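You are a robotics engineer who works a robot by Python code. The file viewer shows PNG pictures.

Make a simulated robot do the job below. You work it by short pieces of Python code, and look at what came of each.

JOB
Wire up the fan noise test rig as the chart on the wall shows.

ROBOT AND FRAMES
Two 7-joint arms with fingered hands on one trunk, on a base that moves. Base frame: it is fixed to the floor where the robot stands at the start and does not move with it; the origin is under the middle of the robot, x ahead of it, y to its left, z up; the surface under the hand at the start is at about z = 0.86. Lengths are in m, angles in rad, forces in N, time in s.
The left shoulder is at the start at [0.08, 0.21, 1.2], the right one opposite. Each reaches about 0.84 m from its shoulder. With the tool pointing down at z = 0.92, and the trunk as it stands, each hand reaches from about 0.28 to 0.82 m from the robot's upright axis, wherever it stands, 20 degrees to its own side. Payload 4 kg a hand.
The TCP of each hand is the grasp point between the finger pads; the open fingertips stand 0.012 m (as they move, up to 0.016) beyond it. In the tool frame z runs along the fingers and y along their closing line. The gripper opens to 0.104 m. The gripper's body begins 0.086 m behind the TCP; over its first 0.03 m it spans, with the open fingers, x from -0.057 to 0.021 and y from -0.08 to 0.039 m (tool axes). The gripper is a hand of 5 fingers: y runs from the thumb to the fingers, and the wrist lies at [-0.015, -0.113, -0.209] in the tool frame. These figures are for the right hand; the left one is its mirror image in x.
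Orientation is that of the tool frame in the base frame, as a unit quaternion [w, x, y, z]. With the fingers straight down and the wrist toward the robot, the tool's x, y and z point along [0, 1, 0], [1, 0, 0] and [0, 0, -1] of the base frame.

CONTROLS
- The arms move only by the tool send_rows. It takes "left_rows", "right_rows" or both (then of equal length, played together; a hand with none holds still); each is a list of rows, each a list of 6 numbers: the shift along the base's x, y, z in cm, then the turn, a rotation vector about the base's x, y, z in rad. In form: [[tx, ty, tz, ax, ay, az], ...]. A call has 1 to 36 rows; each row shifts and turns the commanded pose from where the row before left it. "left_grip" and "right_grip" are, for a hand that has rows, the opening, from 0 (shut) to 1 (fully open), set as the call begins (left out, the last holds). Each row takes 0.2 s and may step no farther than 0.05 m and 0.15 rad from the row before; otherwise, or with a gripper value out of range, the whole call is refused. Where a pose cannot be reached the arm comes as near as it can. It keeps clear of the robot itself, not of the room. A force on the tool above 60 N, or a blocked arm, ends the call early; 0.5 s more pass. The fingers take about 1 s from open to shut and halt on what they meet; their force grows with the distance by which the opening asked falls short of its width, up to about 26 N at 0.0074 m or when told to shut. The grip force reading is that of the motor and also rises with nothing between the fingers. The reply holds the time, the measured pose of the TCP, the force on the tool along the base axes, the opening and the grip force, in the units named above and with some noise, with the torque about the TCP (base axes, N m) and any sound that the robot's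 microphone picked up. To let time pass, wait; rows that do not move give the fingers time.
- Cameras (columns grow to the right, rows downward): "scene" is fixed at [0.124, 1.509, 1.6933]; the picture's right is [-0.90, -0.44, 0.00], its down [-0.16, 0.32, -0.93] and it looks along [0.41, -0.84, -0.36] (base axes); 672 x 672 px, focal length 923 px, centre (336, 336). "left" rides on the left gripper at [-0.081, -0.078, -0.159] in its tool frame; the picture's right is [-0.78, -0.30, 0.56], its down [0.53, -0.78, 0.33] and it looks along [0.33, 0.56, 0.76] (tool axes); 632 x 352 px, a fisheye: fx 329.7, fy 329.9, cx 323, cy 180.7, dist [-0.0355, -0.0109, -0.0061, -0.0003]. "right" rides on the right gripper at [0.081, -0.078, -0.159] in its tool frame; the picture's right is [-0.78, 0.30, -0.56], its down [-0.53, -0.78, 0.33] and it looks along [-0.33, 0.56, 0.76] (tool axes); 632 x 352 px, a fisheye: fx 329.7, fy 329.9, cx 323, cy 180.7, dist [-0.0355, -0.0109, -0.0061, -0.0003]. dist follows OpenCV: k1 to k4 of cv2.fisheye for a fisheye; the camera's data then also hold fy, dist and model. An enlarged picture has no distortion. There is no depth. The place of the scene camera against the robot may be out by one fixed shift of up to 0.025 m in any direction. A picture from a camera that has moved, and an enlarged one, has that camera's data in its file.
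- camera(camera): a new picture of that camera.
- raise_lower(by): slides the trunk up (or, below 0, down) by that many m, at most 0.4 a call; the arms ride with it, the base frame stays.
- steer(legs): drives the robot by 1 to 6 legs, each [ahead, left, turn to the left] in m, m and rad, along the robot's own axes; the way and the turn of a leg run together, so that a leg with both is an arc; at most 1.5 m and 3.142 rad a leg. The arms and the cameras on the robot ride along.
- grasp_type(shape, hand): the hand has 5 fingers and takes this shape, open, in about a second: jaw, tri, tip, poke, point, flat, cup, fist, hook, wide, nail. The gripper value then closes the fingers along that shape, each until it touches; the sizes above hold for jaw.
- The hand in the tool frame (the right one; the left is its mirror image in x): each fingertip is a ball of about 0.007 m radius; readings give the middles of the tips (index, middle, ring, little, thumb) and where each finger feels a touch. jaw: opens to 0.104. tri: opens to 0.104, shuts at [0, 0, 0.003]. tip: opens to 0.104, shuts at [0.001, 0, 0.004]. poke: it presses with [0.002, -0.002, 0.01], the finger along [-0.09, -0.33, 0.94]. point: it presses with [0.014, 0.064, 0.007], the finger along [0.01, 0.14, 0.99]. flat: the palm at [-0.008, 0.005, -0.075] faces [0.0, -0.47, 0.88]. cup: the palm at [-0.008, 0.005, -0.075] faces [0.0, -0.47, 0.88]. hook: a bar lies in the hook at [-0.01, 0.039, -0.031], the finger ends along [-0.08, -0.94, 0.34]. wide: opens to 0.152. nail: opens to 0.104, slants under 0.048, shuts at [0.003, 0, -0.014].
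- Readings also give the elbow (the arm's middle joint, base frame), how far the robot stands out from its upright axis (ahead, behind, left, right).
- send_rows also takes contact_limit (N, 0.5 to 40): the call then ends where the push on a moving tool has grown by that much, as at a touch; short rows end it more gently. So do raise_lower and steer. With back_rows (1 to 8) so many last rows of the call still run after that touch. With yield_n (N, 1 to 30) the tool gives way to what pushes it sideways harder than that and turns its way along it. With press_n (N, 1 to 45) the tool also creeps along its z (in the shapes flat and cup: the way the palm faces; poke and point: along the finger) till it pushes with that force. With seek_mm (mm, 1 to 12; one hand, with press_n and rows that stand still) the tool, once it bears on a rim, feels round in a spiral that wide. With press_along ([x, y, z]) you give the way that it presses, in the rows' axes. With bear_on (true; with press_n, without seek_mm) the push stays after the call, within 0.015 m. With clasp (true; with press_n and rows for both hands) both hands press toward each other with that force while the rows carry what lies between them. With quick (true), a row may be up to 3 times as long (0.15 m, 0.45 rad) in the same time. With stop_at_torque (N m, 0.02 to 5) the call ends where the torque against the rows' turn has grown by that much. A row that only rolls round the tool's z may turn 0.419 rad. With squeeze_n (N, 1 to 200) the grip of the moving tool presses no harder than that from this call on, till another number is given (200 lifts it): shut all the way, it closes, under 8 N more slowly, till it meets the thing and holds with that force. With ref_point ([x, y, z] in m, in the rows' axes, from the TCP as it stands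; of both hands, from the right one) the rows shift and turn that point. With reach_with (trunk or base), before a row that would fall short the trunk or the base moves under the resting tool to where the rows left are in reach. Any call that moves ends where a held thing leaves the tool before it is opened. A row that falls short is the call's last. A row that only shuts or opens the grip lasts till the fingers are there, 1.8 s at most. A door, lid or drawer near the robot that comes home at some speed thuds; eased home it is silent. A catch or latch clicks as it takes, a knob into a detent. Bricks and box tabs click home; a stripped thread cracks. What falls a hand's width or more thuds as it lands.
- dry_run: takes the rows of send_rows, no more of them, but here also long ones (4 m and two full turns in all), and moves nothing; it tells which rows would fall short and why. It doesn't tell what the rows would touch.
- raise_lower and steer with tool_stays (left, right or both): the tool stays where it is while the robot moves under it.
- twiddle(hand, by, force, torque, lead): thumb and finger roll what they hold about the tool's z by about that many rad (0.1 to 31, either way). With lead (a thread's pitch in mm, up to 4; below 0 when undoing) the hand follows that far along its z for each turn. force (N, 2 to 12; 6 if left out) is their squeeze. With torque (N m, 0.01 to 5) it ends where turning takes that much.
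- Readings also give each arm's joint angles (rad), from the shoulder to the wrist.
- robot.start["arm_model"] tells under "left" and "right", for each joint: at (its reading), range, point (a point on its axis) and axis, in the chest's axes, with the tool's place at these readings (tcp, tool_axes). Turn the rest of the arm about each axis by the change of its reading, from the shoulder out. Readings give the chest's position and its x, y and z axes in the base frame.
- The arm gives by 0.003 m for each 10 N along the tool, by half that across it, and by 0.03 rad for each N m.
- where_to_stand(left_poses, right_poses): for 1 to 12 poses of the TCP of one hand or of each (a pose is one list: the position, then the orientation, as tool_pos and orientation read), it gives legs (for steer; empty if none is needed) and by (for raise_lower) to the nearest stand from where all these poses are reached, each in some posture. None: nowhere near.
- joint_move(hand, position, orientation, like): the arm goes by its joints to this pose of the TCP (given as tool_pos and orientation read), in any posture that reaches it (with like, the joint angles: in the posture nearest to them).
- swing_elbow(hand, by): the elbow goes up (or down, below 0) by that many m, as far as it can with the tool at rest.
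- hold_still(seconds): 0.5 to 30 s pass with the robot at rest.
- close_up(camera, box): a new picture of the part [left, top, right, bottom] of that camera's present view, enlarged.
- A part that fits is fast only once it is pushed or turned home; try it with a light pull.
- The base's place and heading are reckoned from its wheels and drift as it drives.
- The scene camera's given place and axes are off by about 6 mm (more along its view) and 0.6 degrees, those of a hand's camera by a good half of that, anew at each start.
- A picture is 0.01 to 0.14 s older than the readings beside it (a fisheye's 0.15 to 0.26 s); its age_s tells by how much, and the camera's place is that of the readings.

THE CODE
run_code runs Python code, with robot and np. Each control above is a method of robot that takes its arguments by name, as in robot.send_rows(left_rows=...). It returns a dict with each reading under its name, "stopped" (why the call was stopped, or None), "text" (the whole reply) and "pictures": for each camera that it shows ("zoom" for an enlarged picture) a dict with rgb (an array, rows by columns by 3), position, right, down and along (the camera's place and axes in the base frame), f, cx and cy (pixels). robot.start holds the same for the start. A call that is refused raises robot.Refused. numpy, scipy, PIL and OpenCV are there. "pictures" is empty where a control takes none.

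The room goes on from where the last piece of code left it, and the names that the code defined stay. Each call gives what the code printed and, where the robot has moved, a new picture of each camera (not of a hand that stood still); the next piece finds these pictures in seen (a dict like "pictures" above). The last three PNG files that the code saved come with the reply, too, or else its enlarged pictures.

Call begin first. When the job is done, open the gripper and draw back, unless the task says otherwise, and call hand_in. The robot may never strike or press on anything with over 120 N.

Request:
begin()

```text
The code runs in /workdir/runs/start0.
time_s: 0.0
left_tool_pos: [0.4732, 0.219, 1.1852]
left_orientation: [0.001, 0.707, 0.707, 0.002]
left_contact_force: [-0.4, 0.0, -0.1]
left_moment: [0.03, 0.0, -0.01]
left_opening: 0.1038
left_grip_force: 0.1
left_shape: jaw
left_fingertips: [[-0.0064, 0.0579, 0.0036], [0.0115, 0.0589, 0.0044], [0.0282, 0.0601, 0.0009], [0.0431, 0.0568, -0.0191], [0.0006, -0.0597, 0.0018]]
left_joint angles: [0.71, 1.534, -0.73, 1.778, 1.101, -2.005, 0.73]
left_elbow: [0.3005, 0.4176, 1.1726]
right_tool_pos: [0.4773, -0.1148, 1.1607]
right_orientation: [0.002, 0.707, 0.707, 0.002]
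right_contact_force: [0.1, -1.1, 0.6]
right_moment: [0.0, 0.04, -0.01]
right_opening: 0.1036
right_grip_force: 0.1
right_shape: jaw
right_fingertips: [[0.0066, 0.0575, 0.0024], [-0.0113, 0.0593, 0.0043], [-0.0282, 0.059, 0.0003], [-0.0427, 0.0568, -0.0191], [-0.0007, -0.0586, 0.0024]]
right_joint angles: [-0.801, 1.363, 0.654, 1.801, -0.993, -2.002, -0.52]
right_elbow: [0.2698, 0.0073, 1.1245]
trunk travel left (down, up): [-0.575, 0.265]
robot x, y, heading: [0.003, 0.0008, 0.001]
stands out: [0.553, 0.272, 0.504, 0.289]
chest position: [-0.0074, 0.0119, 1.2007]
chest axes: [[1.0, 0.0001, 0.0063], [0.0, 0.9999, -0.0101], [-0.0063, 0.0101, 0.9999]]
at 0 s; pictures: scene, right, left
```

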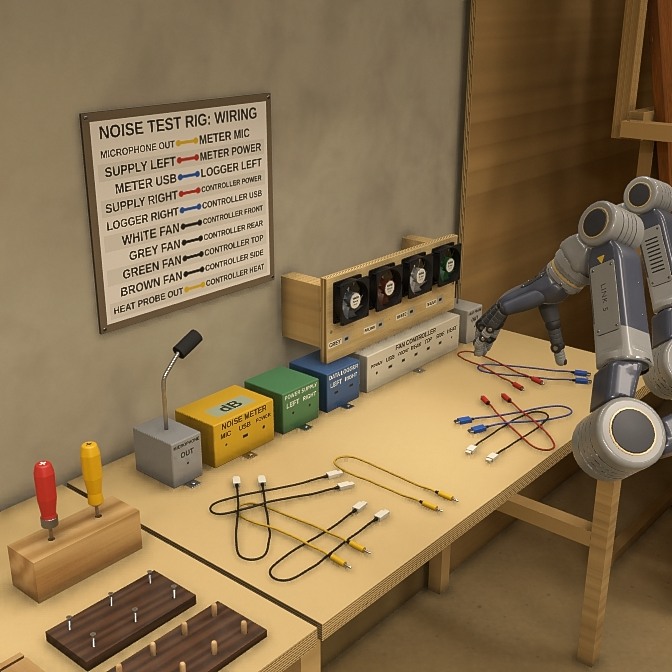

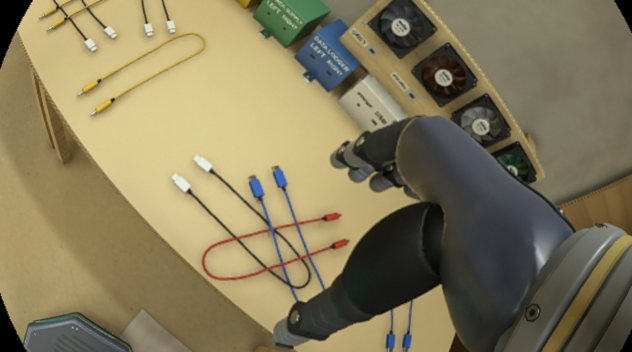

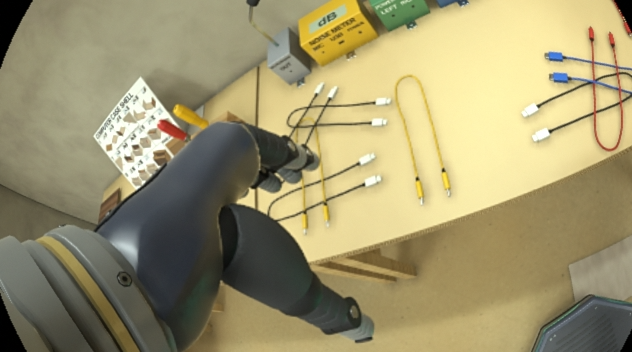

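```python
import numpy as np, cv2
from PIL import Image
print(robot.start.keys())
for k,v in robot.start['pictures'].items():
    print(k,{a:b for a,b in v.items() if a!='rgb'})
r=robot.close_up(camera='scene',box=[70,85,290,335]); Image.fromarray(r['pictures']['zoom']['rgb']).save('a.png')
r=robot.close_up(camera='scene',box=[120,340,370,500]); Image.fromarray(r['pictures']['zoom']['rgb']).save('b.png')
r=robot.close_up(camera='scene',box=[300,230,500,410]); Image.fromarray(r['pictures']['zoom']['rgb']).save('c.png')
print(r['text']); print({a:b for a,b in r['pictures']['zoom'].items() if a!='rgb'})
print(robot.start['arm_model'])
```

```text
dict_keys(['stopped', 'text', 'time_s', 'left_tool_pos', 'left_orientation', 'left_contact_force', 'left_moment', 'left_opening', 'left_grip_force', 'left_shape', 'left_fingertips', 'left_joint angles', 'left_elbow', 'right_tool_pos', 'right_orientation', 'right_contact_force', 'right_moment', 'right_opening', 'right_grip_force', 'right_shape', 'right_fingertips', 'right_joint angles', 'right_elbow', 'trunk travel left (down, up)', 'robot x, y, heading', 'stands out', 'chest position', 'chest axes', 'pictures', 'arm_model'])
scene {'position': array([0.124 , 1.509 , 1.6933]), 'right': array([-0.8963, -0.4434,  0.    ]), 'down': array([-0.1582,  0.3199, -0.9341]), 'along': array([ 0.4142, -0.8373, -0.3569]), 'f': 923.2, 'cx': 336.0, 'cy': 336.0, 'age_s': 0.025}
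right {'position': array([ 0.3971, -0.0331,  1.3189]), 'right': array([ 0.2943, -0.7758,  0.5581]), 'down': array([-0.7762, -0.5347, -0.334 ]), 'along': array([ 0.5575, -0.335 , -0.7596]), 'f': 329.7, 'cx': 323.0, 'cy': 180.7, 'fy': 329.9, 'dist': array([-0.0355, -0.0109, -0.0061, -0.0003]), 'model': 'fisheye', 'age_s': 0.224}
left {'position': array([0.3964, 0.139 , 1.3438]), 'right': array([-0.2933, -0.7779, -0.5557]), 'down': array([-0.7766,  0.5328, -0.3361]), 'along': array([ 0.5576,  0.3329, -0.7604]), 'f': 329.7, 'cx': 323.0, 'cy': 180.7, 'fy': 329.9, 'dist': array([-0.0355, -0.0109, -0.0061, -0.0003]), 'model': 'fisheye', 'age_s': 0.234}
3.36 times; it has an f, cx and cy of its own
{'position': array([0.124 , 1.509 , 1.6933]), 'right': array([-0.8963, -0.4434,  0.    ]), 'down': array([-0.1582,  0.3199, -0.9341]), 'along': array([ 0.4142, -0.8373, -0.3569]), 'f': 3101.8, 'cx': 121.0, 'cy': 389.8, 'age_s': 0.025}
{'left': {'at': [0.71017, 1.53467, -0.72937, 1.77762, 1.10148, -2.00556, 0.7292], 'range': [[-1.8675, 1.8675], [-1.15192, 2.16421], [-2.56563, 2.56563], [0.03491, 2.56563], [-2.86234, 2.86234], [-2.00713, 2.00713], [-3.00197, 3.00197]], 'point': [[0.088, 0.1971, 0.0704], [0.0876, 0.1978, 0.0004], [0.1558, 0.2565, -0.0027], [0.3057, 0.4033, -0.0247], [0.3172, 0.3332, 0.0429], [0.3772, 0.207, 0.1915], [0.4188, 0.2081, 0.1352]], 'axis': [[0.0063, -0.0101, 0.9999], [0.6519, -0.7582, -0.0118], [-0.7575, -0.6519, 0.0343], [0.4635, -0.5743, -0.6748], [-0.2942, 0.6186, -0.7285], [-0.5358, -0.738, -0.4102], [-0.5939, -0.0159, 0.8044]], 'slides': [False, False, False, False, False, False, False], 'tcp': [0.4886, 0.1962, -0.0191], 'tool_axes': [[-0.0004, 0.9998, 0.0195], [1.0, 0.0005, -0.0099], [-0.0099, 0.0195, -0.9998]]}, 'right': {'at': [-0.80111, 1.36363, 0.65467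, 1.80118, -0.99344, -2.00259, -0.51924], 'range': [[-1.8675, 1.8675], [-1.15192, 2.16421], [-2.56563, 2.56563], [0.03491, 2.56563], [-2.86234, 2.86234], [-2.00713, 2.00713], [-3.00197, 3.00197]], 'point': [[0.088, -0.2228, 0.0661], [0.0876, -0.2221, -0.0039], [0.1487, -0.1587, -0.0221], [0.2804, -0.0044, -0.0801], [0.3016, -0.0615, -0.0033], [0.3803, -0.1568, 0.159], [0.4219, -0.1557, 0.1027]], 'axis': [[-0.0063, 0.0101, -0.9999], [0.7181, -0.6959, -0.0116], [0.6798, 0.7048, -0.2028], [0.4787, -0.6359, -0.6054], [0.3857, -0.4671, 0.7956], [-0.3996, -0.8619, -0.3122], [0.5938, 0.0161, -0.8045]], 'slides': [False, False, False, False, False, False, False], 'tcp': [0.4917, -0.1376, -0.051], 'tool_axes': [[0.0004, 0.9998, 0.0203], [0.9999, -0.0002, -0.01], [-0.01, 0.0203, -0.9997]]}}
at 0 s; pictures: a.png, b.png, c.png
```

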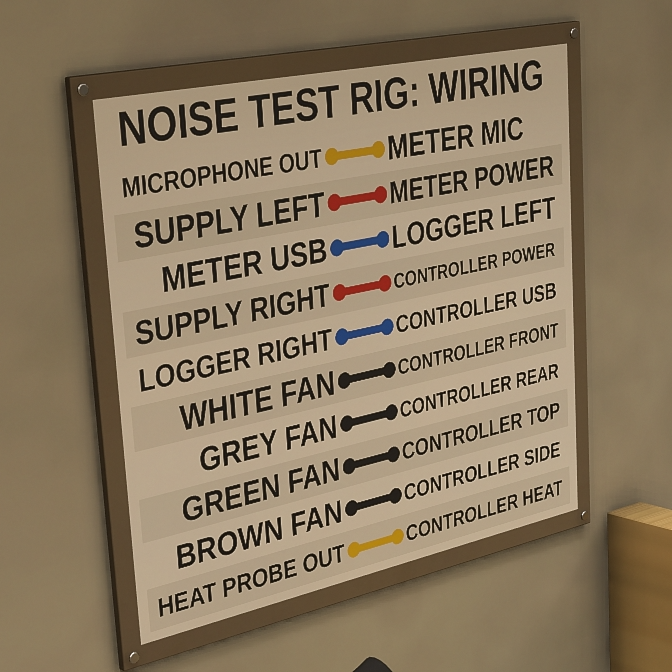

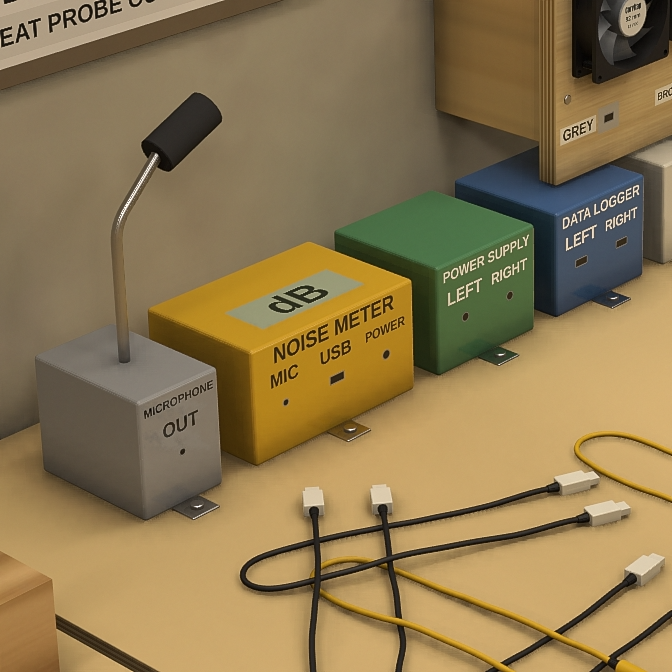

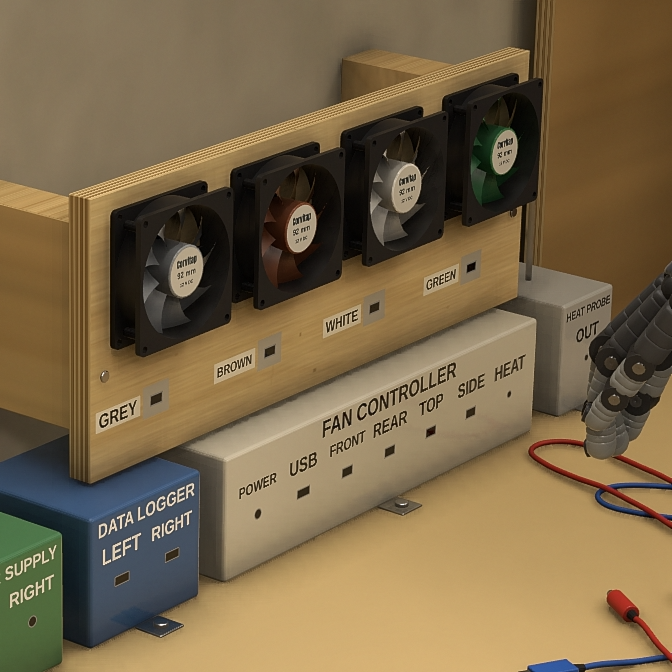

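```python
def zoom(cam,box,name):
    r=robot.close_up(camera=cam,box=[int(b) for b in box]); p=r['pictures']['zoom']; Image.fromarray(p['rgb']).save(name); return p
z1=zoom('scene',[195,440,395,600],'a.png')
z2=zoom('scene',[320,440,480,580],'b.png')
z3=zoom('scene',[440,330,610,480],'c.png')
```

```text
at 0 s; pictures: a.png, b.png, c.png
```

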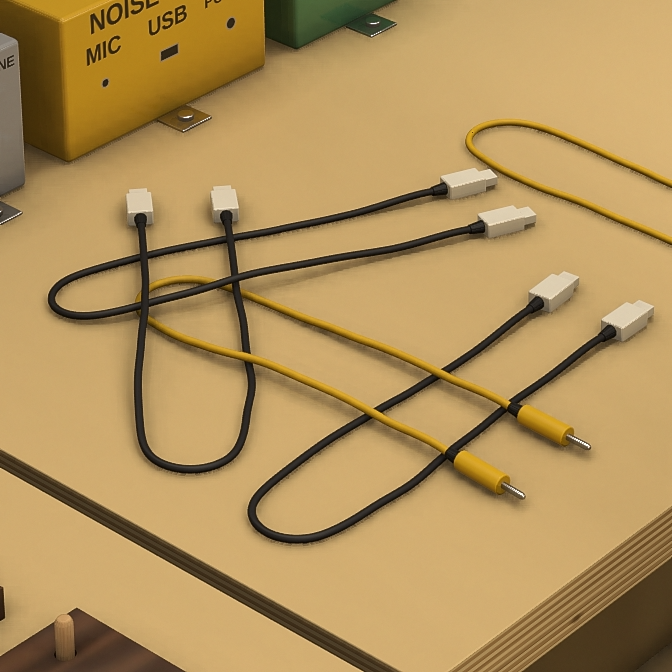

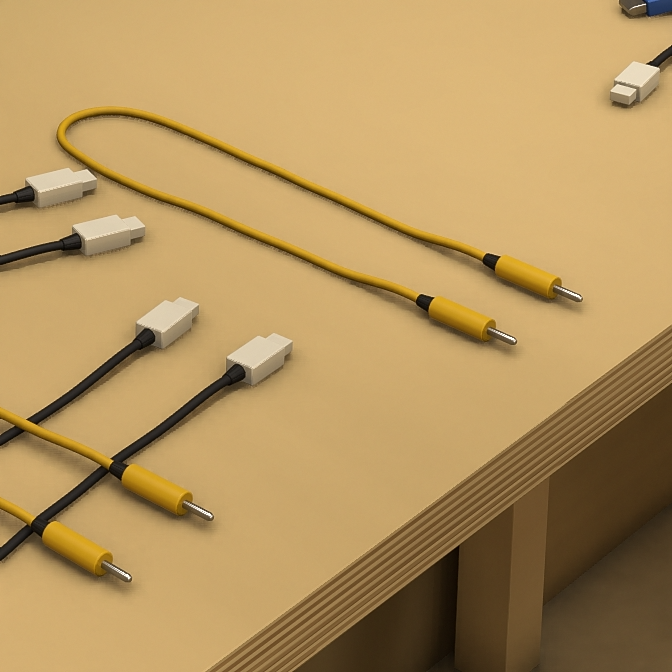

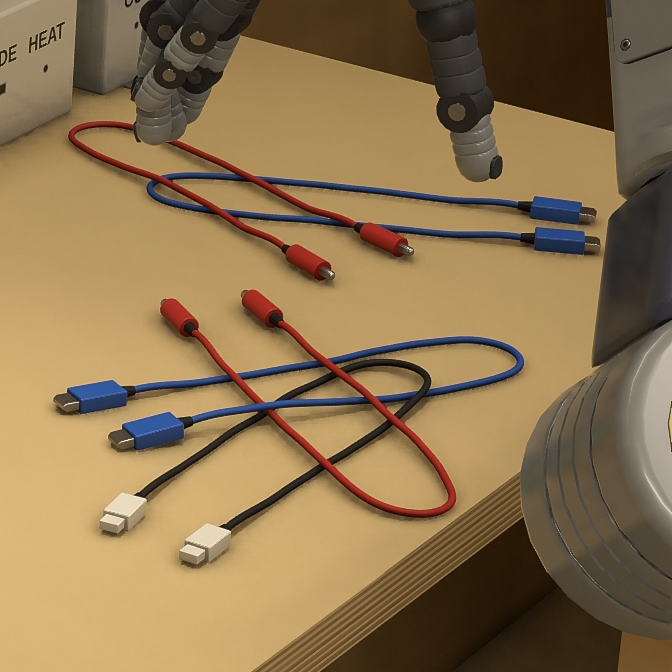

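```python
from scipy.spatial.transform import Rotation as Rot
np.set_printoptions(precision=4,suppress=True,linewidth=160)
def ray(p,u,v):
    if p.get('model')=='fisheye':
        K=np.array([[p['f'],0,p['cx']],[0,p['fy'],p['cy']],[0,0,1.]])
        xd=(u-p['cx'])/p['f']; yd=(v-p['cy'])/p['fy']; td=np.hypot(xd,yd); th=td; k=p['dist']
        for i in range(30):
            f=th*(1+k[0]*th**2+k[1]*th**4+k[2]*th**6+k[3]*th**8)-td
            df=1+3*k[0]*th**2+5*k[1]*th**4+7*k[2]*th**6+9*k[3]*th**8
            th-=f/df
        s=np.sin(th)/max(td,1e-9); c=np.array([xd*s,yd*s,np.cos(th)])
    else:
        c=np.array([(u-p['cx'])/p['f'],(v-p['cy'])/p.get('fy',p['f']),1.])
    d=c[0]*np.array(p['right'])+c[1]*np.array(p['down'])+c[2]*np.array(p['along'])
    return np.array(p['position']),d/np.linalg.norm(d)
def onplane(p,u,v,val,ax=2):
    o,d=ray(p,u,v); return o+d*(val-o[ax])/d[ax]
def proj(p,X):
    X=np.array(X,float)-p['position']; c=np.array([X@p['right'],X@p['down'],X@p['along']])
    if p.get('model')=='fisheye':
        r=np.hypot(c[0],c[1]); th=np.arctan2(r,c[2]); k=p['dist']
        td=th*(1+k[0]*th**2+k[1]*th**4+k[2]*th**6+k[3]*th**8)
        return np.array([p['cx']+p['f']*td*c[0]/r,p['cy']+p['fy']*td*c[1]/r])
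    return np.array([p['cx']+p['f']*c[0]/c[2],p['cy']+p.get('fy',p['f'])*c[1]/c[2]])
def tri(obs):
    A=np.zeros((3,3));b=np.zeros(3);rs=[]
    for p,u,v in obs:
        o,d=ray(p,u,v);M=np.eye(3)-np.outer(d,d);A+=M;b+=M@o;rs.append((o,M))
    X=np.linalg.solve(A,b)
    return X,[float(np.linalg.norm(M@(X-o))) for o,M in rs]
S=robot.start['pictures']['scene']
for n,uv in dict(micbl=(173,488),micbr=(202,479),meterbl=(215,467),meterbr=(274,441),supbl=(283,434),logbl=(326,412),ctlbl=(367,392),ctlbr=(459,348),edge1=(322,627),edge2=(570,440),y1=(445,497),y2=(430,505),blue=(582,375),w1=(236,480)).items():
    print(n,onplane(S,*uv,0.86))
zoom('scene',[205,395,285,455],'a.png')
zoom('scene',[350,340,430,395],'b.png')
zoom('scene',[445,405,515,470],'c.png')
```

```text
micbl [1.0156 0.3565 0.86  ]
micbr [0.9875 0.3072 0.86  ]
meterbl [0.991  0.2597 0.86  ]
meterbr [0.9452 0.1215 0.86  ]
supbl [0.9442 0.0877 0.86  ]
logbl [ 0.9133 -0.0396  0.86  ]
ctlbl [ 0.8786 -0.169   0.86  ]
ctlbr [ 0.785  -0.5056  0.86  ]
edge1 [0.6075 0.5754 0.86  ]
edge2 [ 0.4291 -0.1385  0.86  ]
y1 [0.5741 0.1722 0.86  ]
y2 [0.5881 0.2085 0.86  ]
blue [ 0.4786 -0.4713  0.86  ]
w1 [0.9308 0.2831 0.86  ]
at 0 s; pictures: a.png, b.png, c.png
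```

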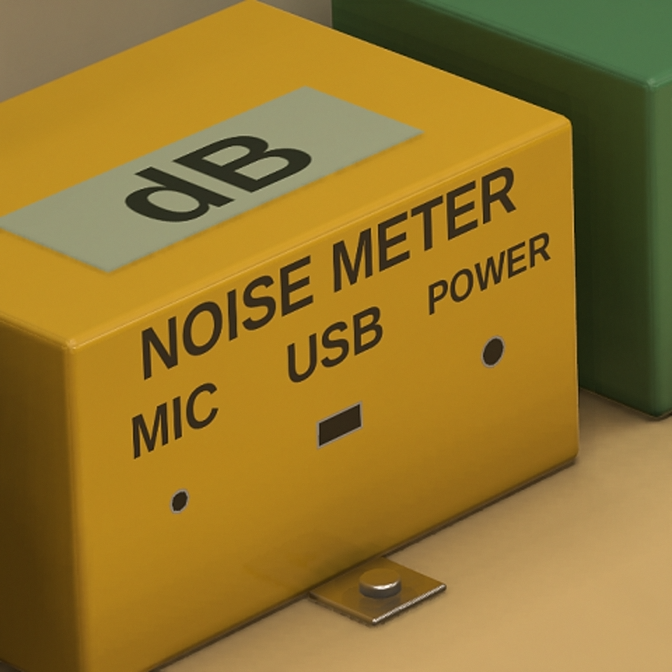

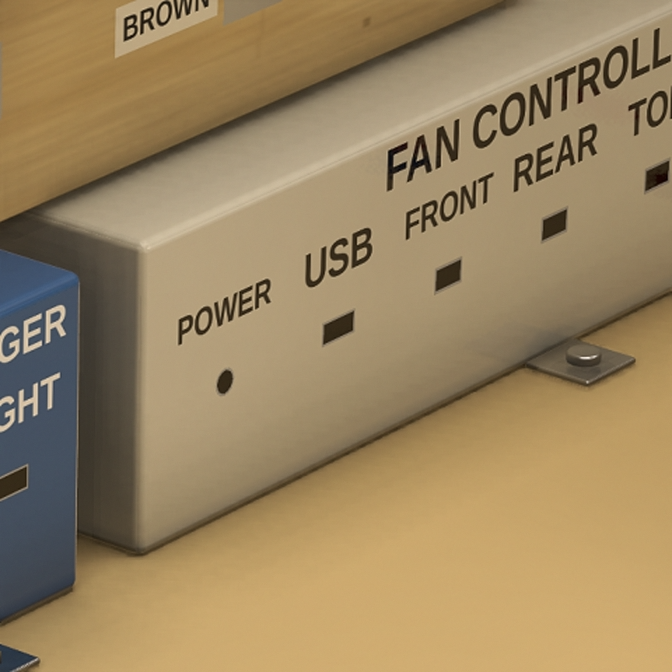

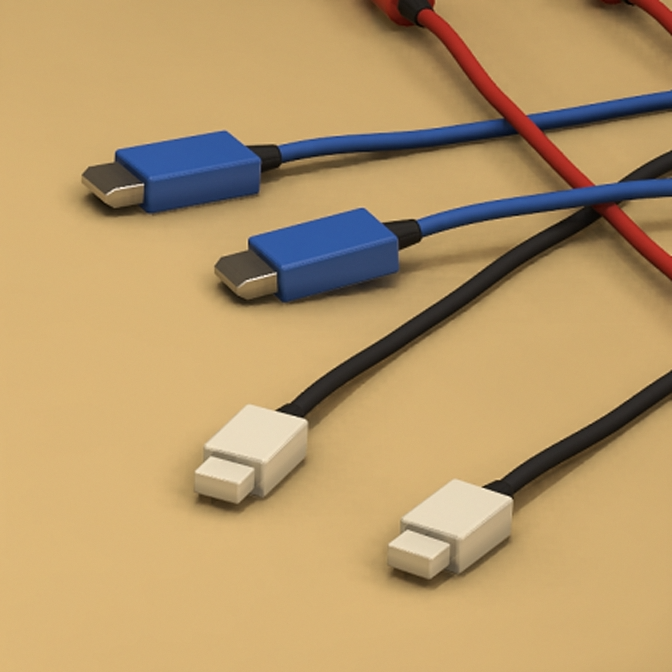

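```python
import datetime
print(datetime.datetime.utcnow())
for sh in ['tri','nail','tip']:
    r=robot.grasp_type(shape=sh,hand='right'); print(sh,'open',r['right_fingertips'],r['right_opening'])
    for g in [0.3,0.12]:
        r=robot.send_rows(right_rows=[[0]*6]*3,right_grip=g); print(sh,g,r['right_fingertips'],r['right_opening'])
    zoom('right',[250,60,550,352],f'{sh}.png')
print(r['text'])
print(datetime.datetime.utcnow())
```

```text
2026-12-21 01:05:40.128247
tri open [[0.0092, 0.0577, 0.0029], [-0.0096, 0.0588, 0.0043], [-0.0251, -0.0081, -0.049], [-0.0376, -0.0087, -0.0564], [-0.0007, -0.0586, 0.0024]] 0.1018
tri 0.3 [[0.0087, 0.0223, 0.0042], [-0.0091, 0.0228, 0.0041], [-0.025, -0.0075, -0.0555], [-0.0364, -0.008, -0.0626], [-0.0004, -0.0236, 0.0026]] 0.0309
tri 0.12 [[0.0088, 0.0133, 0.0046], [-0.0083, 0.0128, 0.0042], [-0.0245, -0.0071, -0.0544], [-0.0373, -0.0082, -0.0616], [-0.0004, -0.0134, 0.0025]] 0.0139
nail open [[0.0006, 0.056, 0.0037], [-0.0085, -0.005, -0.0438], [-0.0245, -0.0071, -0.0544], [-0.0373, -0.0082, -0.0616], [0.0, -0.0577, 0.0019]] 0.0964
nail 0.3 [[0.0022, 0.0228, -0.0135], [-0.0092, -0.0042, -0.048], [-0.0245, -0.0071, -0.0544], [-0.0373, -0.0082, -0.0616], [0.0025, -0.0226, -0.015]] 0.0315
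nail 0.12 [[0.0037, 0.0131, -0.014], [-0.0089, -0.0048, -0.0474], [-0.0247, -0.0083, -0.0549], [-0.0373, -0.0082, -0.0616], [0.0026, -0.0143, -0.0159]] 0.0132
tip open [[0.0001, 0.0581, 0.0018], [-0.0089, -0.0048, -0.0474], [-0.0247, -0.0083, -0.0549], [-0.0373, -0.0082, -0.0616], [0.0013, -0.0564, 0.002]] 0.0919
tip 0.3 [[-0.0003, 0.0222, 0.0048], [-0.0089, -0.0048, -0.0474], [-0.0244, -0.0075, -0.0549], [-0.0366, -0.0082, -0.0619], [0.0, -0.0232, 0.0035]] 0.0293
tip 0.12 [[0.0013, 0.0116, 0.0038], [-0.0089, -0.0048, -0.0474], [-0.0244, -0.0075, -0.0549], [-0.0366, -0.0082, -0.0619], [0.0001, -0.014, 0.0024]] 0.0139
time_s: 15.2
left_tool_pos: [0.4727, 0.2206, 1.1851]
left_orientation: [0.002, 0.707, 0.707, 0.002]
left_contact_force: [0.4, 0.6, -0.2]
left_mean force: [0.15, -0.11, -0.1]
left_moment: [0.01, -0.04, 0.04]
left_opening: 0.1038
left_grip_force: 0.0
left_shape: jaw
left_fingertips: [[-0.0064, 0.0579, 0.0036], [0.0115, 0.0589, 0.0044], [0.0282, 0.0601, 0.0009], [0.0431, 0.0568, -0.0191], [0.0006, -0.0597, 0.0018]]
left_joint angles: [0.71, 1.534, -0.728, 1.782, 1.103, -2.007, 0.731]
left_elbow: [0.3005, 0.4176, 1.1726]
right_tool_pos: [0.4783, -0.1154, 1.1583]
right_orientation: [0.002, 0.707, 0.707, 0.002]
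right_contact_force: [0.5, 0.1, 0.8]
right_mean force: [0.09, -0.08, -0.12]
right_moment: [0.0, 0.0, -0.01]
right_opening: 0.0139
right_grip_force: 0.0
right_shape: tip
right_fingertips: [[0.0013, 0.0116, 0.0038], [-0.0089, -0.0048, -0.0474], [-0.0244, -0.0075, -0.0549], [-0.0366, -0.0082, -0.0619], [0.0001, -0.014, 0.0024]]
right_joint angles: [-0.798, 1.36, 0.66, 1.803, -0.988, -1.997, -0.522]
right_elbow: [0.276, 0.0048, 1.1226]
right joints allow a turn about the tool's z of: [1.745, -0.698]
trunk travel left (down, up): [-0.575, 0.265]
robot x, y, heading: [0.003, 0.0008, 0.001]
stands out: [0.549, 0.272, 0.504, 0.289]
chest position: [-0.0074, 0.0118, 1.2007]
chest axes: [[1.0, 0.0001, 0.0063], [0.0, 0.9999, -0.0101], [-0.0063, 0.0101, 0.9999]]
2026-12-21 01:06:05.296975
at 15 s; pictures: scene, right, tri.png, nail.png, tip.png
```

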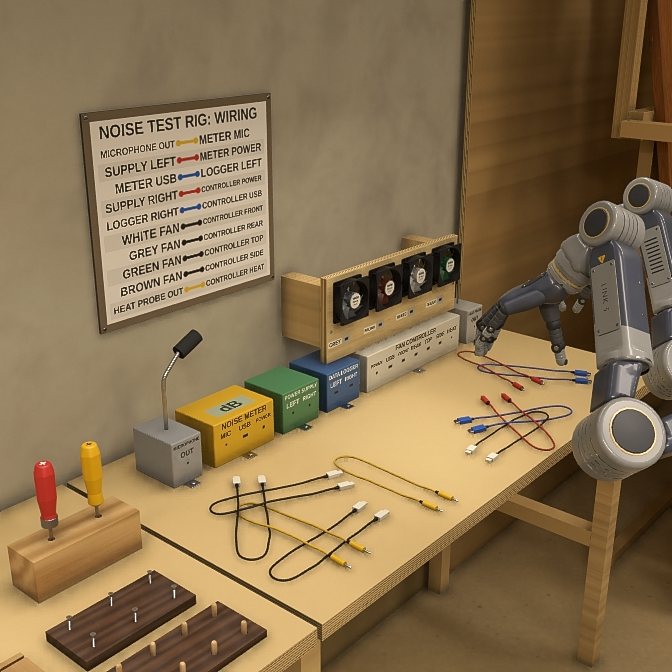

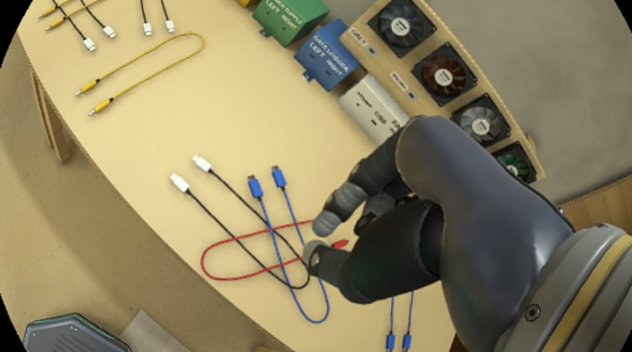

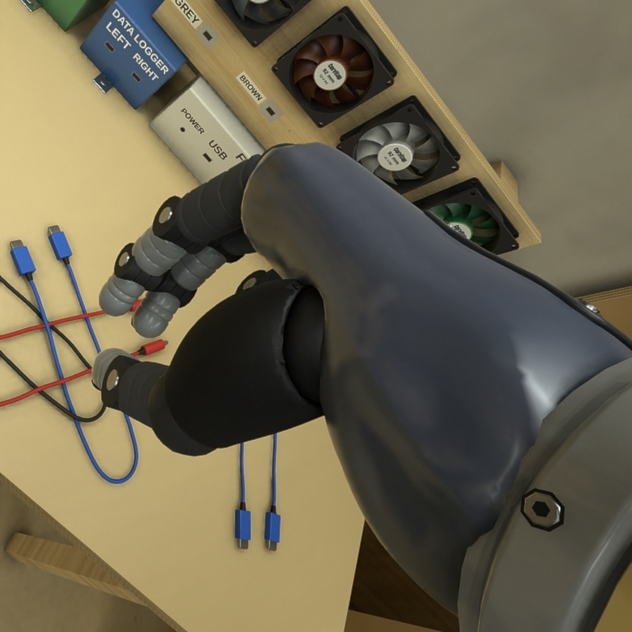

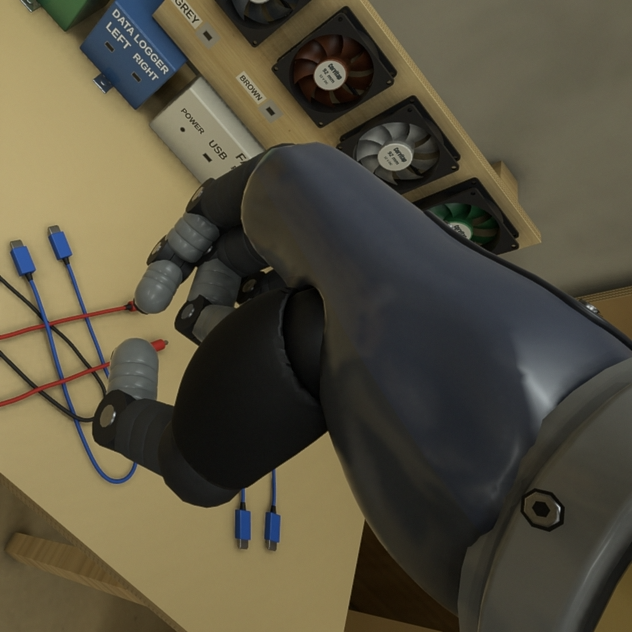

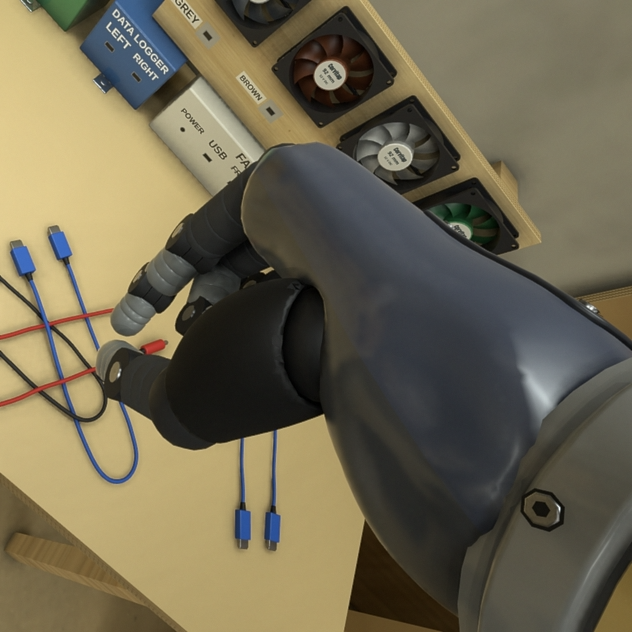

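```python
from scipy.optimize import least_squares
AM=robot.start['arm_model']
ST=dict(robot.start)
def upd(r):
    for k,v in r.items():
        if k!='pictures': ST[k]=v
    return r
upd(r)
def q2R(q): return Rot.from_quat([q[1],q[2],q[3],q[0]]).as_matrix()
def R2q(R):
    x,y,z,w=Rot.from_matrix(R).as_quat(); return [float(w),float(x),float(y),float(z)]
def pose(h): return np.array(ST[h+'_tool_pos'],float),q2R(ST[h+'_orientation'])
def fk(h,q,allp=False):
    m=AM[h]; R=np.eye(3); t=np.zeros(3); pts=[]; axs=[]
    for i in range(7):
        a=np.array(m['axis'][i]);a=a/np.linalg.norm(a);p=np.array(m['point'][i])
        pts.append(R@p+t); axs.append(R@a)
        th=q[i]-m['at'][i]; K=np.array([[0,-a[2],a[1]],[a[2],0,-a[0]],[-a[1],a[0],0]])
        Ri=np.eye(3)+np.sin(th)*K+(1-np.cos(th))*K@K
        t=R@(p-Ri@p)+t; R=R@Ri
    P=R@np.array(m['tcp'])+t; RR=R@np.array(m['tool_axes']).T
    return (P,RR,np.array(pts),np.array(axs)) if allp else (P,RR)
def chest(): return np.array(ST['chest position']),np.array(ST['chest axes']).T
c,C=chest()
P,RR=fk('right',ST['right_joint angles']); print(c+C@P,pose('right')[0]); print(C@RR, pose('right')[1])
def rows_to(p0,R0,p1,R1,step=0.03,astep=0.12,nmin=1):
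    d=np.array(p1)-p0; w=Rot.from_matrix(R1@R0.T).as_rotvec()
    n=max(nmin,int(np.ceil(np.linalg.norm(d)/step)),int(np.ceil(np.linalg.norm(w)/astep)))
    return [list(map(float,list(d/n*100)+list(w/n)))]*n
def send(h,rows,grip=None,**kw):
    for i in range(0,len(rows),36):
        a={h+'_rows':rows[i:i+36]}
        if grip is not None: a[h+'_grip']=float(grip)
        r=upd(robot.send_rows(**a,**kw))
        if r['stopped']: print('STOPPED:',r['stopped']); break
    return r
def Rz(a): return Rot.from_rotvec([0,0,a]).as_matrix()
def toolR(h,az,t):
    # plug axis points to azimuth az (deg, base), index finger forward, fingers tilted forward by t deg
    a=np.radians(az);t=np.radians(t);u=np.array([np.cos(a),np.sin(a),0]);ez=np.array([0,0,1.])
    z=np.sin(t)*u-np.cos(t)*ez; x=np.cos(t)*u+np.sin(t)*ez
    if h=='left': x=-x
    return np.column_stack([x,np.cross(z,x),z])
r=upd(robot.grasp_type(shape='tip',hand='left'))
p0,R0=pose('left')
rows=rows_to(p0,R0,p0+[0.05,0.15,-0.05],toolR('left',10,0))
print(robot.dry_run(left_rows=rows)['text'])
```

```text
[ 0.486  -0.128   1.1527] [ 0.4783 -0.1154  1.1583]
[[ 0.0007  1.     -0.0014]
 [ 0.9999 -0.0007  0.0103]
 [ 0.0103 -0.0014 -0.9999]] [[ 0.      1.      0.0057]
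 [ 1.      0.      0.    ]
 [ 0.      0.0057 -1.    ]]
left hand would fall short: row 8, 9, 10, 11, 12, 13, 14, 15 (row 8: the arm would meet the robot's body; short by 0.011 m and 0.122 rad; another posture of the arm reaches the last pose; with reach_with the robot looks for a place from which the rows are in reach)
left fingertips at the last pose, as now bent (base frame): [[0.515, 0.426, 1.131], [0.516, 0.364, 1.181], [0.501, 0.358, 1.186], [0.491, 0.354, 1.191], [0.535, 0.31, 1.133]]
at 16 s; pictures: scene
```

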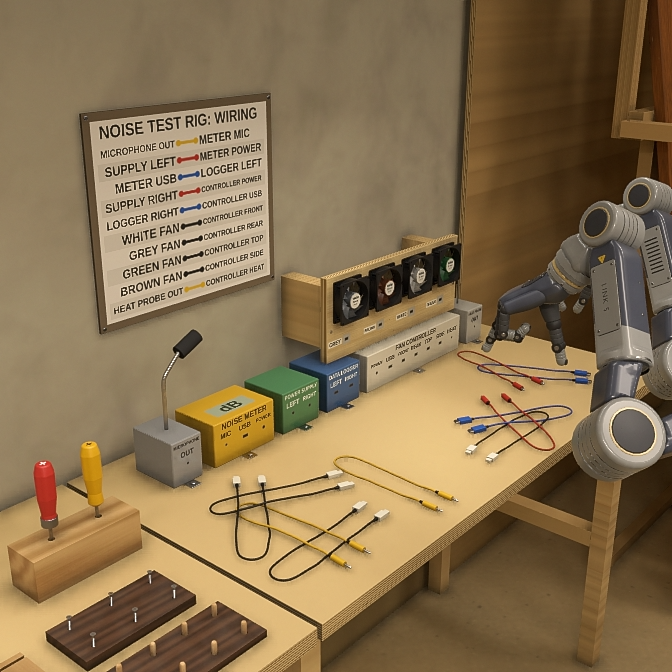

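```python
OFF=np.array([-0.0075,0.011,0.004])
def ik(h,P,R,q0=None,n=12,seed=0):
    # P,R in chest frame. returns list of (margin,q)
    rg=np.array(AM[h]['range']); rs=np.random.RandomState(seed); out=[]
    mid=rg.mean(1); half=(rg[:,1]-rg[:,0])/2
    def f(q,w):
        p,r=fk(h,q); return np.r_[(p-P)*10,Rot.from_matrix(r@R.T).as_rotvec()*3,w*((q-mid)/half)**3]
    for i in range(n):
        q=np.clip(np.array(q0 if q0 is not None else AM[h]['at'])+(rs.randn(7)*0.9 if i else 0),rg[:,0]+.05,rg[:,1]-.05)
        s=least_squares(f,q,bounds=(rg[:,0],rg[:,1]),args=(0.05,),max_nfev=40)
        p,r,pts,_=fk(h,s.x,True)
        if np.linalg.norm(p-P)<0.003 and np.linalg.norm(Rot.from_matrix(r@R.T).as_rotvec())<0.02:
            out.append((float(np.min(np.minimum(s.x-rg[:,0],rg[:,1]-s.x))),s.x,pts[3],pts[5]))
    out.sort(key=lambda a:-a[0]); return out
import time;t0=time.time()
for h,sg in [('left',1)]:
  for t in [25,40]:
    for (x,y,az) in [(0.75,0.2,0),(0.7,0.4,0),(0.65,0.45,-20),(0.6,0.5,30),(0.7,0.3,30),(0.7,0.0,0)]:
        o=ik(h,np.array([x,y*sg,-0.3]),toolR(h,az*sg,t),n=3)
        print(t,x,y,az,[(round(a[0],2),a[1].round(2),a[2].round(2)) for a in o[:1]])
print(time.time()-t0)
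zoom('scene',[470,200,630,370],'a.png')
```

```text
25 0.75 0.2 0 [(0.33, array([-0.31,  1.23,  0.68,  0.36, -1.35, -1.24,  1.95]), array([ 0.35,  0.1 , -0.12]))]
25 0.7 0.4 0 [(0.76, array([ 0.09,  0.94,  0.19,  0.84, -0.71, -1.25,  1.53]), array([ 0.32,  0.22, -0.19]))]
25 0.65 0.45 -20 [(0.84, array([ 0.9 ,  0.96, -1.01,  1.17,  0.27, -1.17,  1.45]), array([ 0.22,  0.4 , -0.18]))]
25 0.6 0.5 30 [(0.58, array([ 0.1 ,  0.92,  0.46,  0.93, -1.03, -1.42,  1.75]), array([ 0.31,  0.21, -0.2 ]))]
25 0.7 0.3 30 [(0.16, array([-0.15,  1.3 ,  0.71,  0.2 , -1.43, -1.5 ,  2.34]), array([ 0.37,  0.14, -0.1 ]))]
25 0.7 0.0 0 []
40 0.75 0.2 0 [(0.67, array([-0.33,  0.96,  0.32,  0.71, -1.05, -1.17,  2.08]), array([ 0.31,  0.12, -0.19]))]
40 0.7 0.4 0 [(1.02, array([-0.04,  0.78,  0.44,  1.06, -0.79, -0.99,  1.57]), array([ 0.28,  0.18, -0.23]))]
40 0.65 0.45 -20 [(1.05, array([ 0.38,  0.6 ,  0.14,  1.28, -0.07, -0.96,  0.95]), array([ 0.23,  0.25, -0.26]))]
40 0.6 0.5 30 [(0.77, array([ 0.01,  0.74,  0.5 ,  1.13, -1.05, -1.23,  1.91]), array([ 0.28,  0.19, -0.23]))]
40 0.7 0.3 30 [(0.51, array([-0.32,  1.11,  0.77,  0.55, -1.57, -1.36,  2.42]), array([ 0.33,  0.1 , -0.15]))]
40 0.7 0.0 0 [(0.37, array([-0.68,  1.14,  0.48,  0.4 , -1.34, -1.36,  2.46]), array([ 0.29,  0.02, -0.14]))]
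5.410813570022583
at 16 s; pictures: a.png
```

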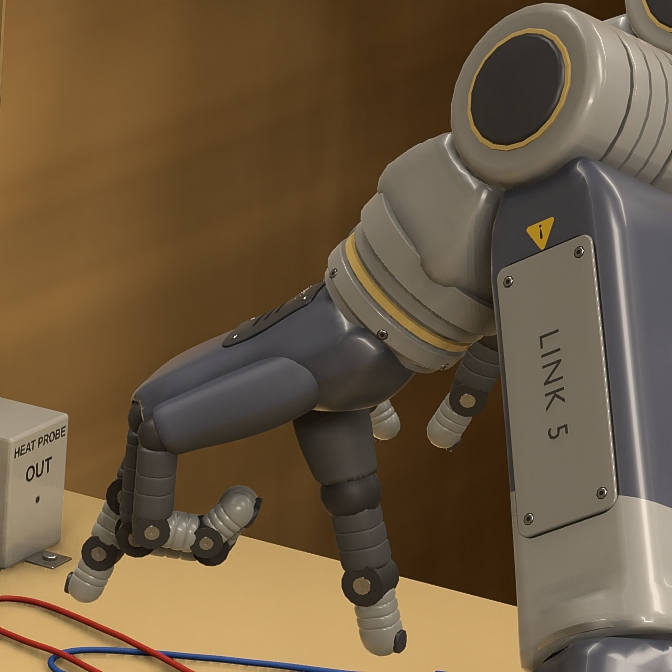

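```python
def toChest(P,R):
    c,C=chest(); hd=ST['robot x, y, heading'][2]
    return C.T@(np.array(P)-c-Rz(hd)@OFF), C.T@R
def jmove(h,P,R,like=None):
    if like is None:
        o=ik(h,*toChest(P,R),q0=ST[h+'_joint angles'],n=5)
        like=o[0][1]; print('margin',round(o[0][0],2),like.round(2))
    r=upd(robot.joint_move(hand=h,position=[float(a) for a in P],orientation=R2q(R),like=[float(a) for a in like]))
    if r['stopped']: print('STOPPED',r['stopped'])
    return r
r=jmove('left',[0.68,0.45,1.08],toolR('left',14,30))
r=send('left',[[0]*6]*3,grip=0.2)
print(r['text'])
uv=proj(S,ST['left_tool_pos']);print(uv)
zoom('scene',[uv[0]-70,uv[1]-170,uv[0]+150,uv[1]+50],'a.png')
```

```text
margin 0.72 [-0.16  1.4   0.9   0.84 -1.48 -1.29  1.46]
time_s: 23.0
left_tool_pos: [0.6796, 0.4498, 1.0797]
left_orientation: [0.259, -0.118, 0.958, 0.031]
left_contact_force: [0.5, 0.0, -0.2]
left_mean force: [0.0, -0.13, -0.11]
left_moment: [-0.03, 0.02, -0.01]
left_opening: 0.0215
left_grip_force: 0.1
left_shape: tip
left_fingertips: [[-0.0002, 0.0177, 0.0042], [0.0084, -0.0028, -0.0471], [0.0252, -0.0072, -0.0547], [0.0371, -0.0073, -0.0608], [0.0005, -0.0185, 0.0029]]
left_joint angles: [-0.141, 1.379, 0.833, 0.85, -1.422, -1.321, 1.456]
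left_elbow: [0.3686, 0.153, 1.1274]
right_tool_pos: [0.4784, -0.1154, 1.1583]
right_orientation: [0.002, 0.707, 0.707, 0.002]
right_contact_force: [0.1, -0.4, 0.7]
right_mean force: [0.22, -0.08, -0.08]
right_moment: [0.02, 0.02, -0.01]
right_opening: 0.0148
right_grip_force: 0.1
right_shape: tip
right_fingertips: [[0.0005, 0.0123, 0.0034], [-0.0093, -0.0037, -0.0465], [-0.0244, -0.0075, -0.0549], [-0.0366, -0.0082, -0.0619], [0.0003, -0.0132, 0.0032]]
right_joint angles: [-0.799, 1.36, 0.656, 1.803, -0.99, -1.998, -0.52]
right_elbow: [0.2739, 0.0063, 1.1208]
left joints allow a turn about the tool's z of: [3.142, -0.698]
trunk travel left (down, up): [-0.575, 0.265]
robot x, y, heading: [0.003, 0.0008, 0.001]
stands out: [0.698, 0.271, 0.491, 0.289]
chest position: [-0.0079, 0.0118, 1.2011]
chest axes: [[1.0, 0.0001, 0.0058], [0.0, 1.0, -0.0098], [-0.0058, 0.0098, 0.9999]]
[316.4199 437.1862]
at 23 s; pictures: scene, left, a.png
```

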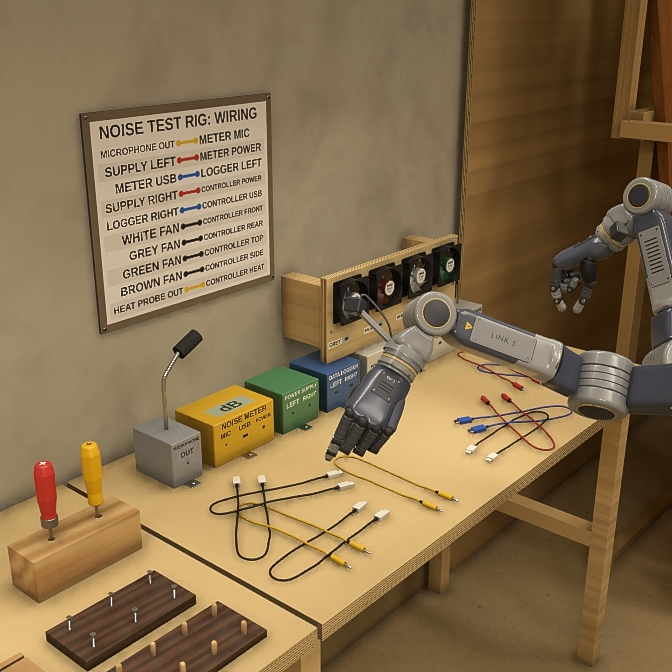

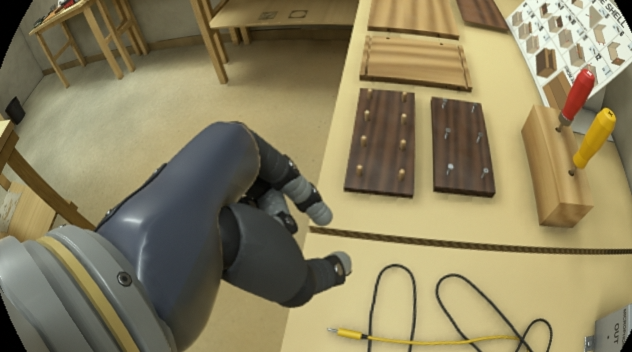

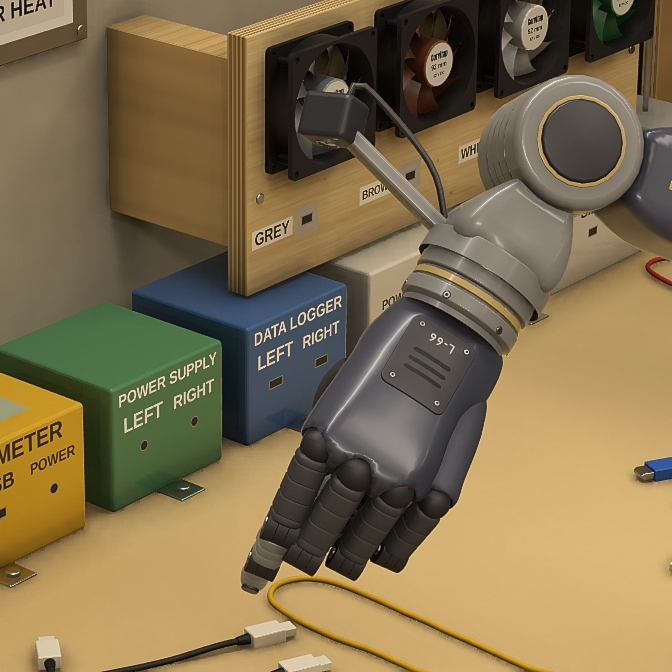

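```python
def moveto(h,P,R=None,step=0.03,astep=0.12,grip=None,nmin=1,**kw):
    p0,R0=pose(h)
    if R is None: R=R0
    return send(h,rows_to(p0,R0,np.array(P,float),R,step,astep,nmin),grip,**kw)
p0,R0=pose('left')
d=S['position']-p0; d/=np.linalg.norm(d)
ax=np.cross(R0[:,1],d); Rn=Rot.from_rotvec(ax/np.linalg.norm(ax)*np.arcsin(np.linalg.norm(ax))).as_matrix()@R0
r=moveto('left',p0,Rn)
p0,R0=pose('left')
uv=proj(S,p0)
z=zoom('scene',[uv[0]-50,uv[1]-100,uv[0]+80,uv[1]+30],'a.png')
im=z['rgb'].copy()
for x in np.arange(-0.03,0.071,0.01):
    for zz in np.arange(-0.1,0.021,0.01):
        a=proj(z,p0+R0@[x,0.03,zz]); cv2.circle(im,(int(a[0]),int(a[1])),4 if abs(x)<1e-6 and abs(zz)<1e-6 else 2,(255,0,0) if abs(x)<1e-6 or abs(zz)<1e-6 else (0,255,0),-1)
Image.fromarray(im).save('a.png')
```

```text
at 25 s; pictures: scene, left, a.png
```

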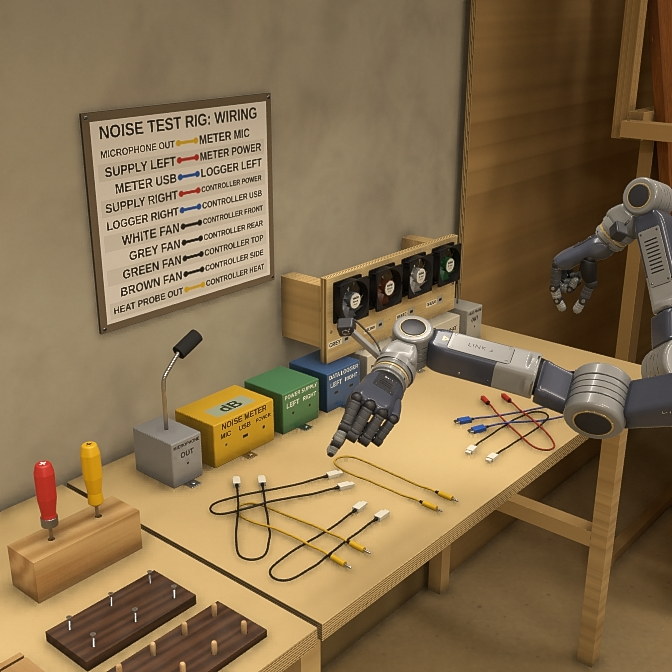

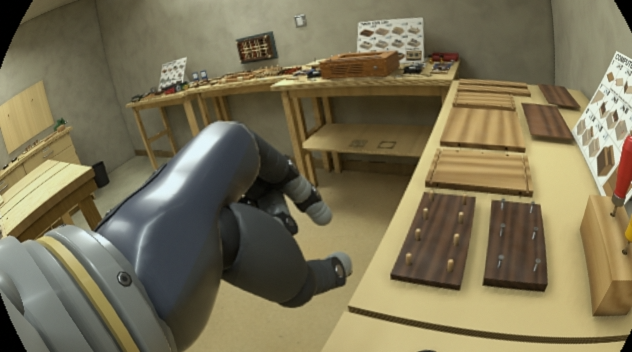

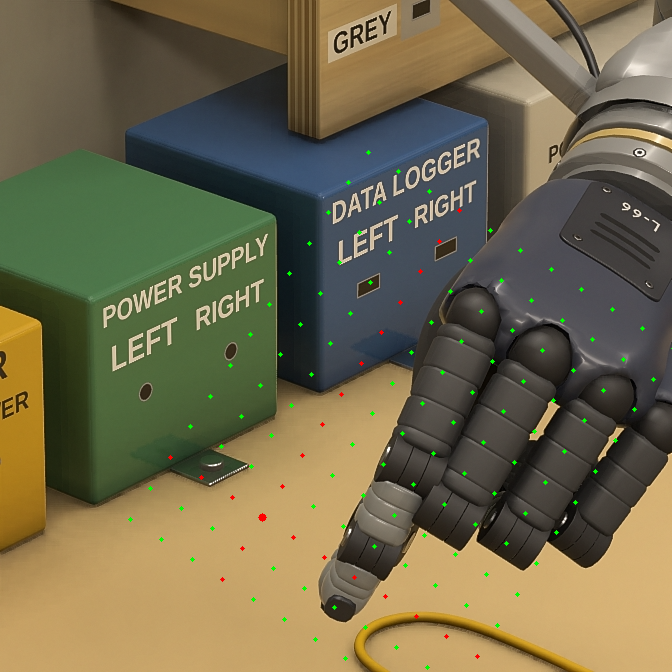

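```python
CAMT={'left':dict(p=np.array([-0.081,-0.078,-0.159]),r=np.array([-0.78,-0.30,0.56]),d=np.array([0.53,-0.78,0.33]),a=np.array([0.33,0.56,0.76])),
      'right':dict(p=np.array([0.081,-0.078,-0.159]),r=np.array([-0.78,0.30,-0.56]),d=np.array([-0.53,-0.78,0.33]),a=np.array([-0.33,0.56,0.76]))}
def dirv(az,el): 
    az,el=np.radians([az,el]); return np.array([np.cos(el)*np.cos(az),np.cos(el)*np.sin(az),np.sin(el)])
def viewR(h,az,pitch):
    # start-like orientation (fingers down, y ahead), pitched up by pitch deg, yawed by az
    R=np.array([[0,1,0],[1,0,0],[0,0,-1.]]).T
    return Rz(np.radians(az))@Rot.from_rotvec([0,-np.radians(pitch),0]).as_matrix()@R
r=jmove('left',[0.76,0.30,1.02],viewR('left',-20,25))
```

```text
margin 0.75 [ 0.49  1.14 -0.5   0.79  1.01 -0.89 -0.6 ]
at 30 s; pictures: scene, left
```

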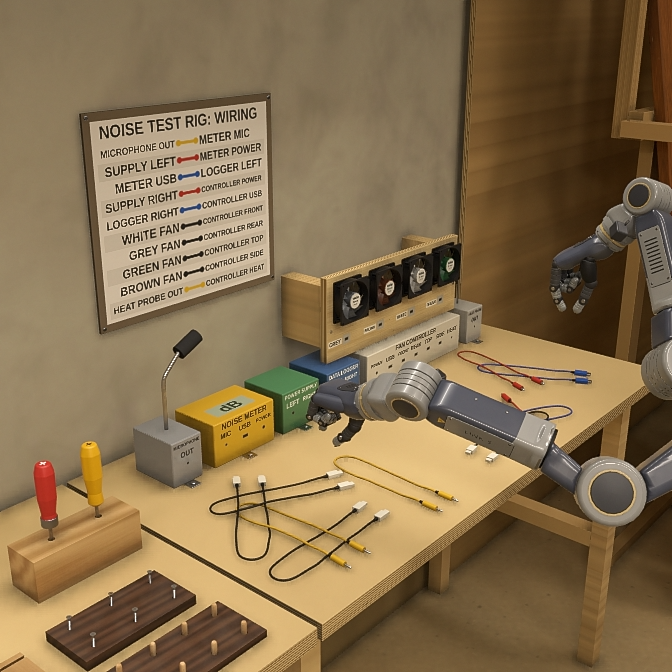

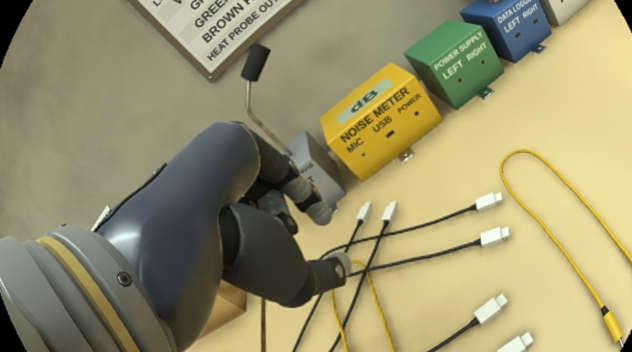

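```python
sp=dict(mic=(188.1,463.2),mMIC=(226.4,444.6),mUSB=(245.4,435.6),mPOW=(263.6,426.7),sL=(293.0,412.6),sR=(309.7,404.7),lL=(336.1,392.1),lR=(351.0,385.0),cPOW=(376.8,372.7),cUSB=(390.2,366.4),cFRONT=(403.3,360.2),cREAR=(416.1,354.2),cTOP=(428.3,348.6),cSIDE=(439.9,342.6),cHEAT=(451.5,337.3),probe=(474.4,326.3),GREY=(346.4,338.5),BROWN=(380.1,324.5),WHITE=(411.3,311.4),GREEN=(440.2,299.5))
def cu(cam,box):
    return robot.close_up(camera=cam,box=[float(b) for b in box])['pictures']['zoom']
def cam(c): return robot.camera(camera=c)['pictures'][c]
def boxaround(c,uv,half):
    W,H=(672,672) if c=='scene' else (632,352)
    x=min(max(uv[0],half),W-half); y=min(max(uv[1],half),H-half)
    return [round(x-half),round(y-half),round(x+half),round(y+half)]
def blobs(p,amin=30,amax=9000,ratio=0.62):
    g=p['rgb'].astype(np.float32).max(2); g=cv2.GaussianBlur(g,(0,0),1.0)
    bg=cv2.medianBlur(g.astype(np.uint8),101).astype(np.float32)
    m=(g<ratio*bg).astype(np.uint8)
    n,lab,st,ce=cv2.connectedComponentsWithStats(m)
    out=[]
    for i in range(1,n):
        a=st[i,4]
        if amin<a<amax:
            pts=np.argwhere(lab==i)[:,::-1].astype(np.float32); hull=cv2.convexHull(pts); sol=a/max(cv2.contourArea(hull),1)
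            if sol>0.9: out.append((ce[i]+0.5,a))
    return out
L=cam('left')
z=cu('left',[340,70,450,180]); print({a:b for a,b in z.items() if a!='rgb'},z['rgb'].shape); print(L['along'])
print(blobs(z)); Image.fromarray(z['rgb']).save('a.png')
```

```text
{'position': array([0.6045, 0.2701, 1.1299]), 'right': array([-0.2922, -0.7165, -0.6335]), 'down': array([-0.3463,  0.6967, -0.6282]), 'along': array([ 0.8915,  0.0358, -0.4516]), 'f': 1680.1, 'cx': -87.3, 'cy': 630.7, 'age_s': 0.246} (632, 632, 3)
[ 0.8915  0.0358 -0.4516]
[(array([436.9167,  87.3542]), np.int32(48)), (array([555.1242, 270.9777]), np.int32(314)), (array([414.1417, 273.9626]), np.int32(441)), (array([ 92.5116, 361.0665]), np.int32(346)), (array([264.1254, 389.1265]), np.int32(905)), (array([ 81.5877, 448.3465]), np.int32(228)), (array([364.0243, 515.309 ]), np.int32(267)), (array([121.4891, 498.5761]), np.int32(184)), (array([  9.2188, 530.3906]), np.int32(128))]
at 30 s; pictures: a.png
```

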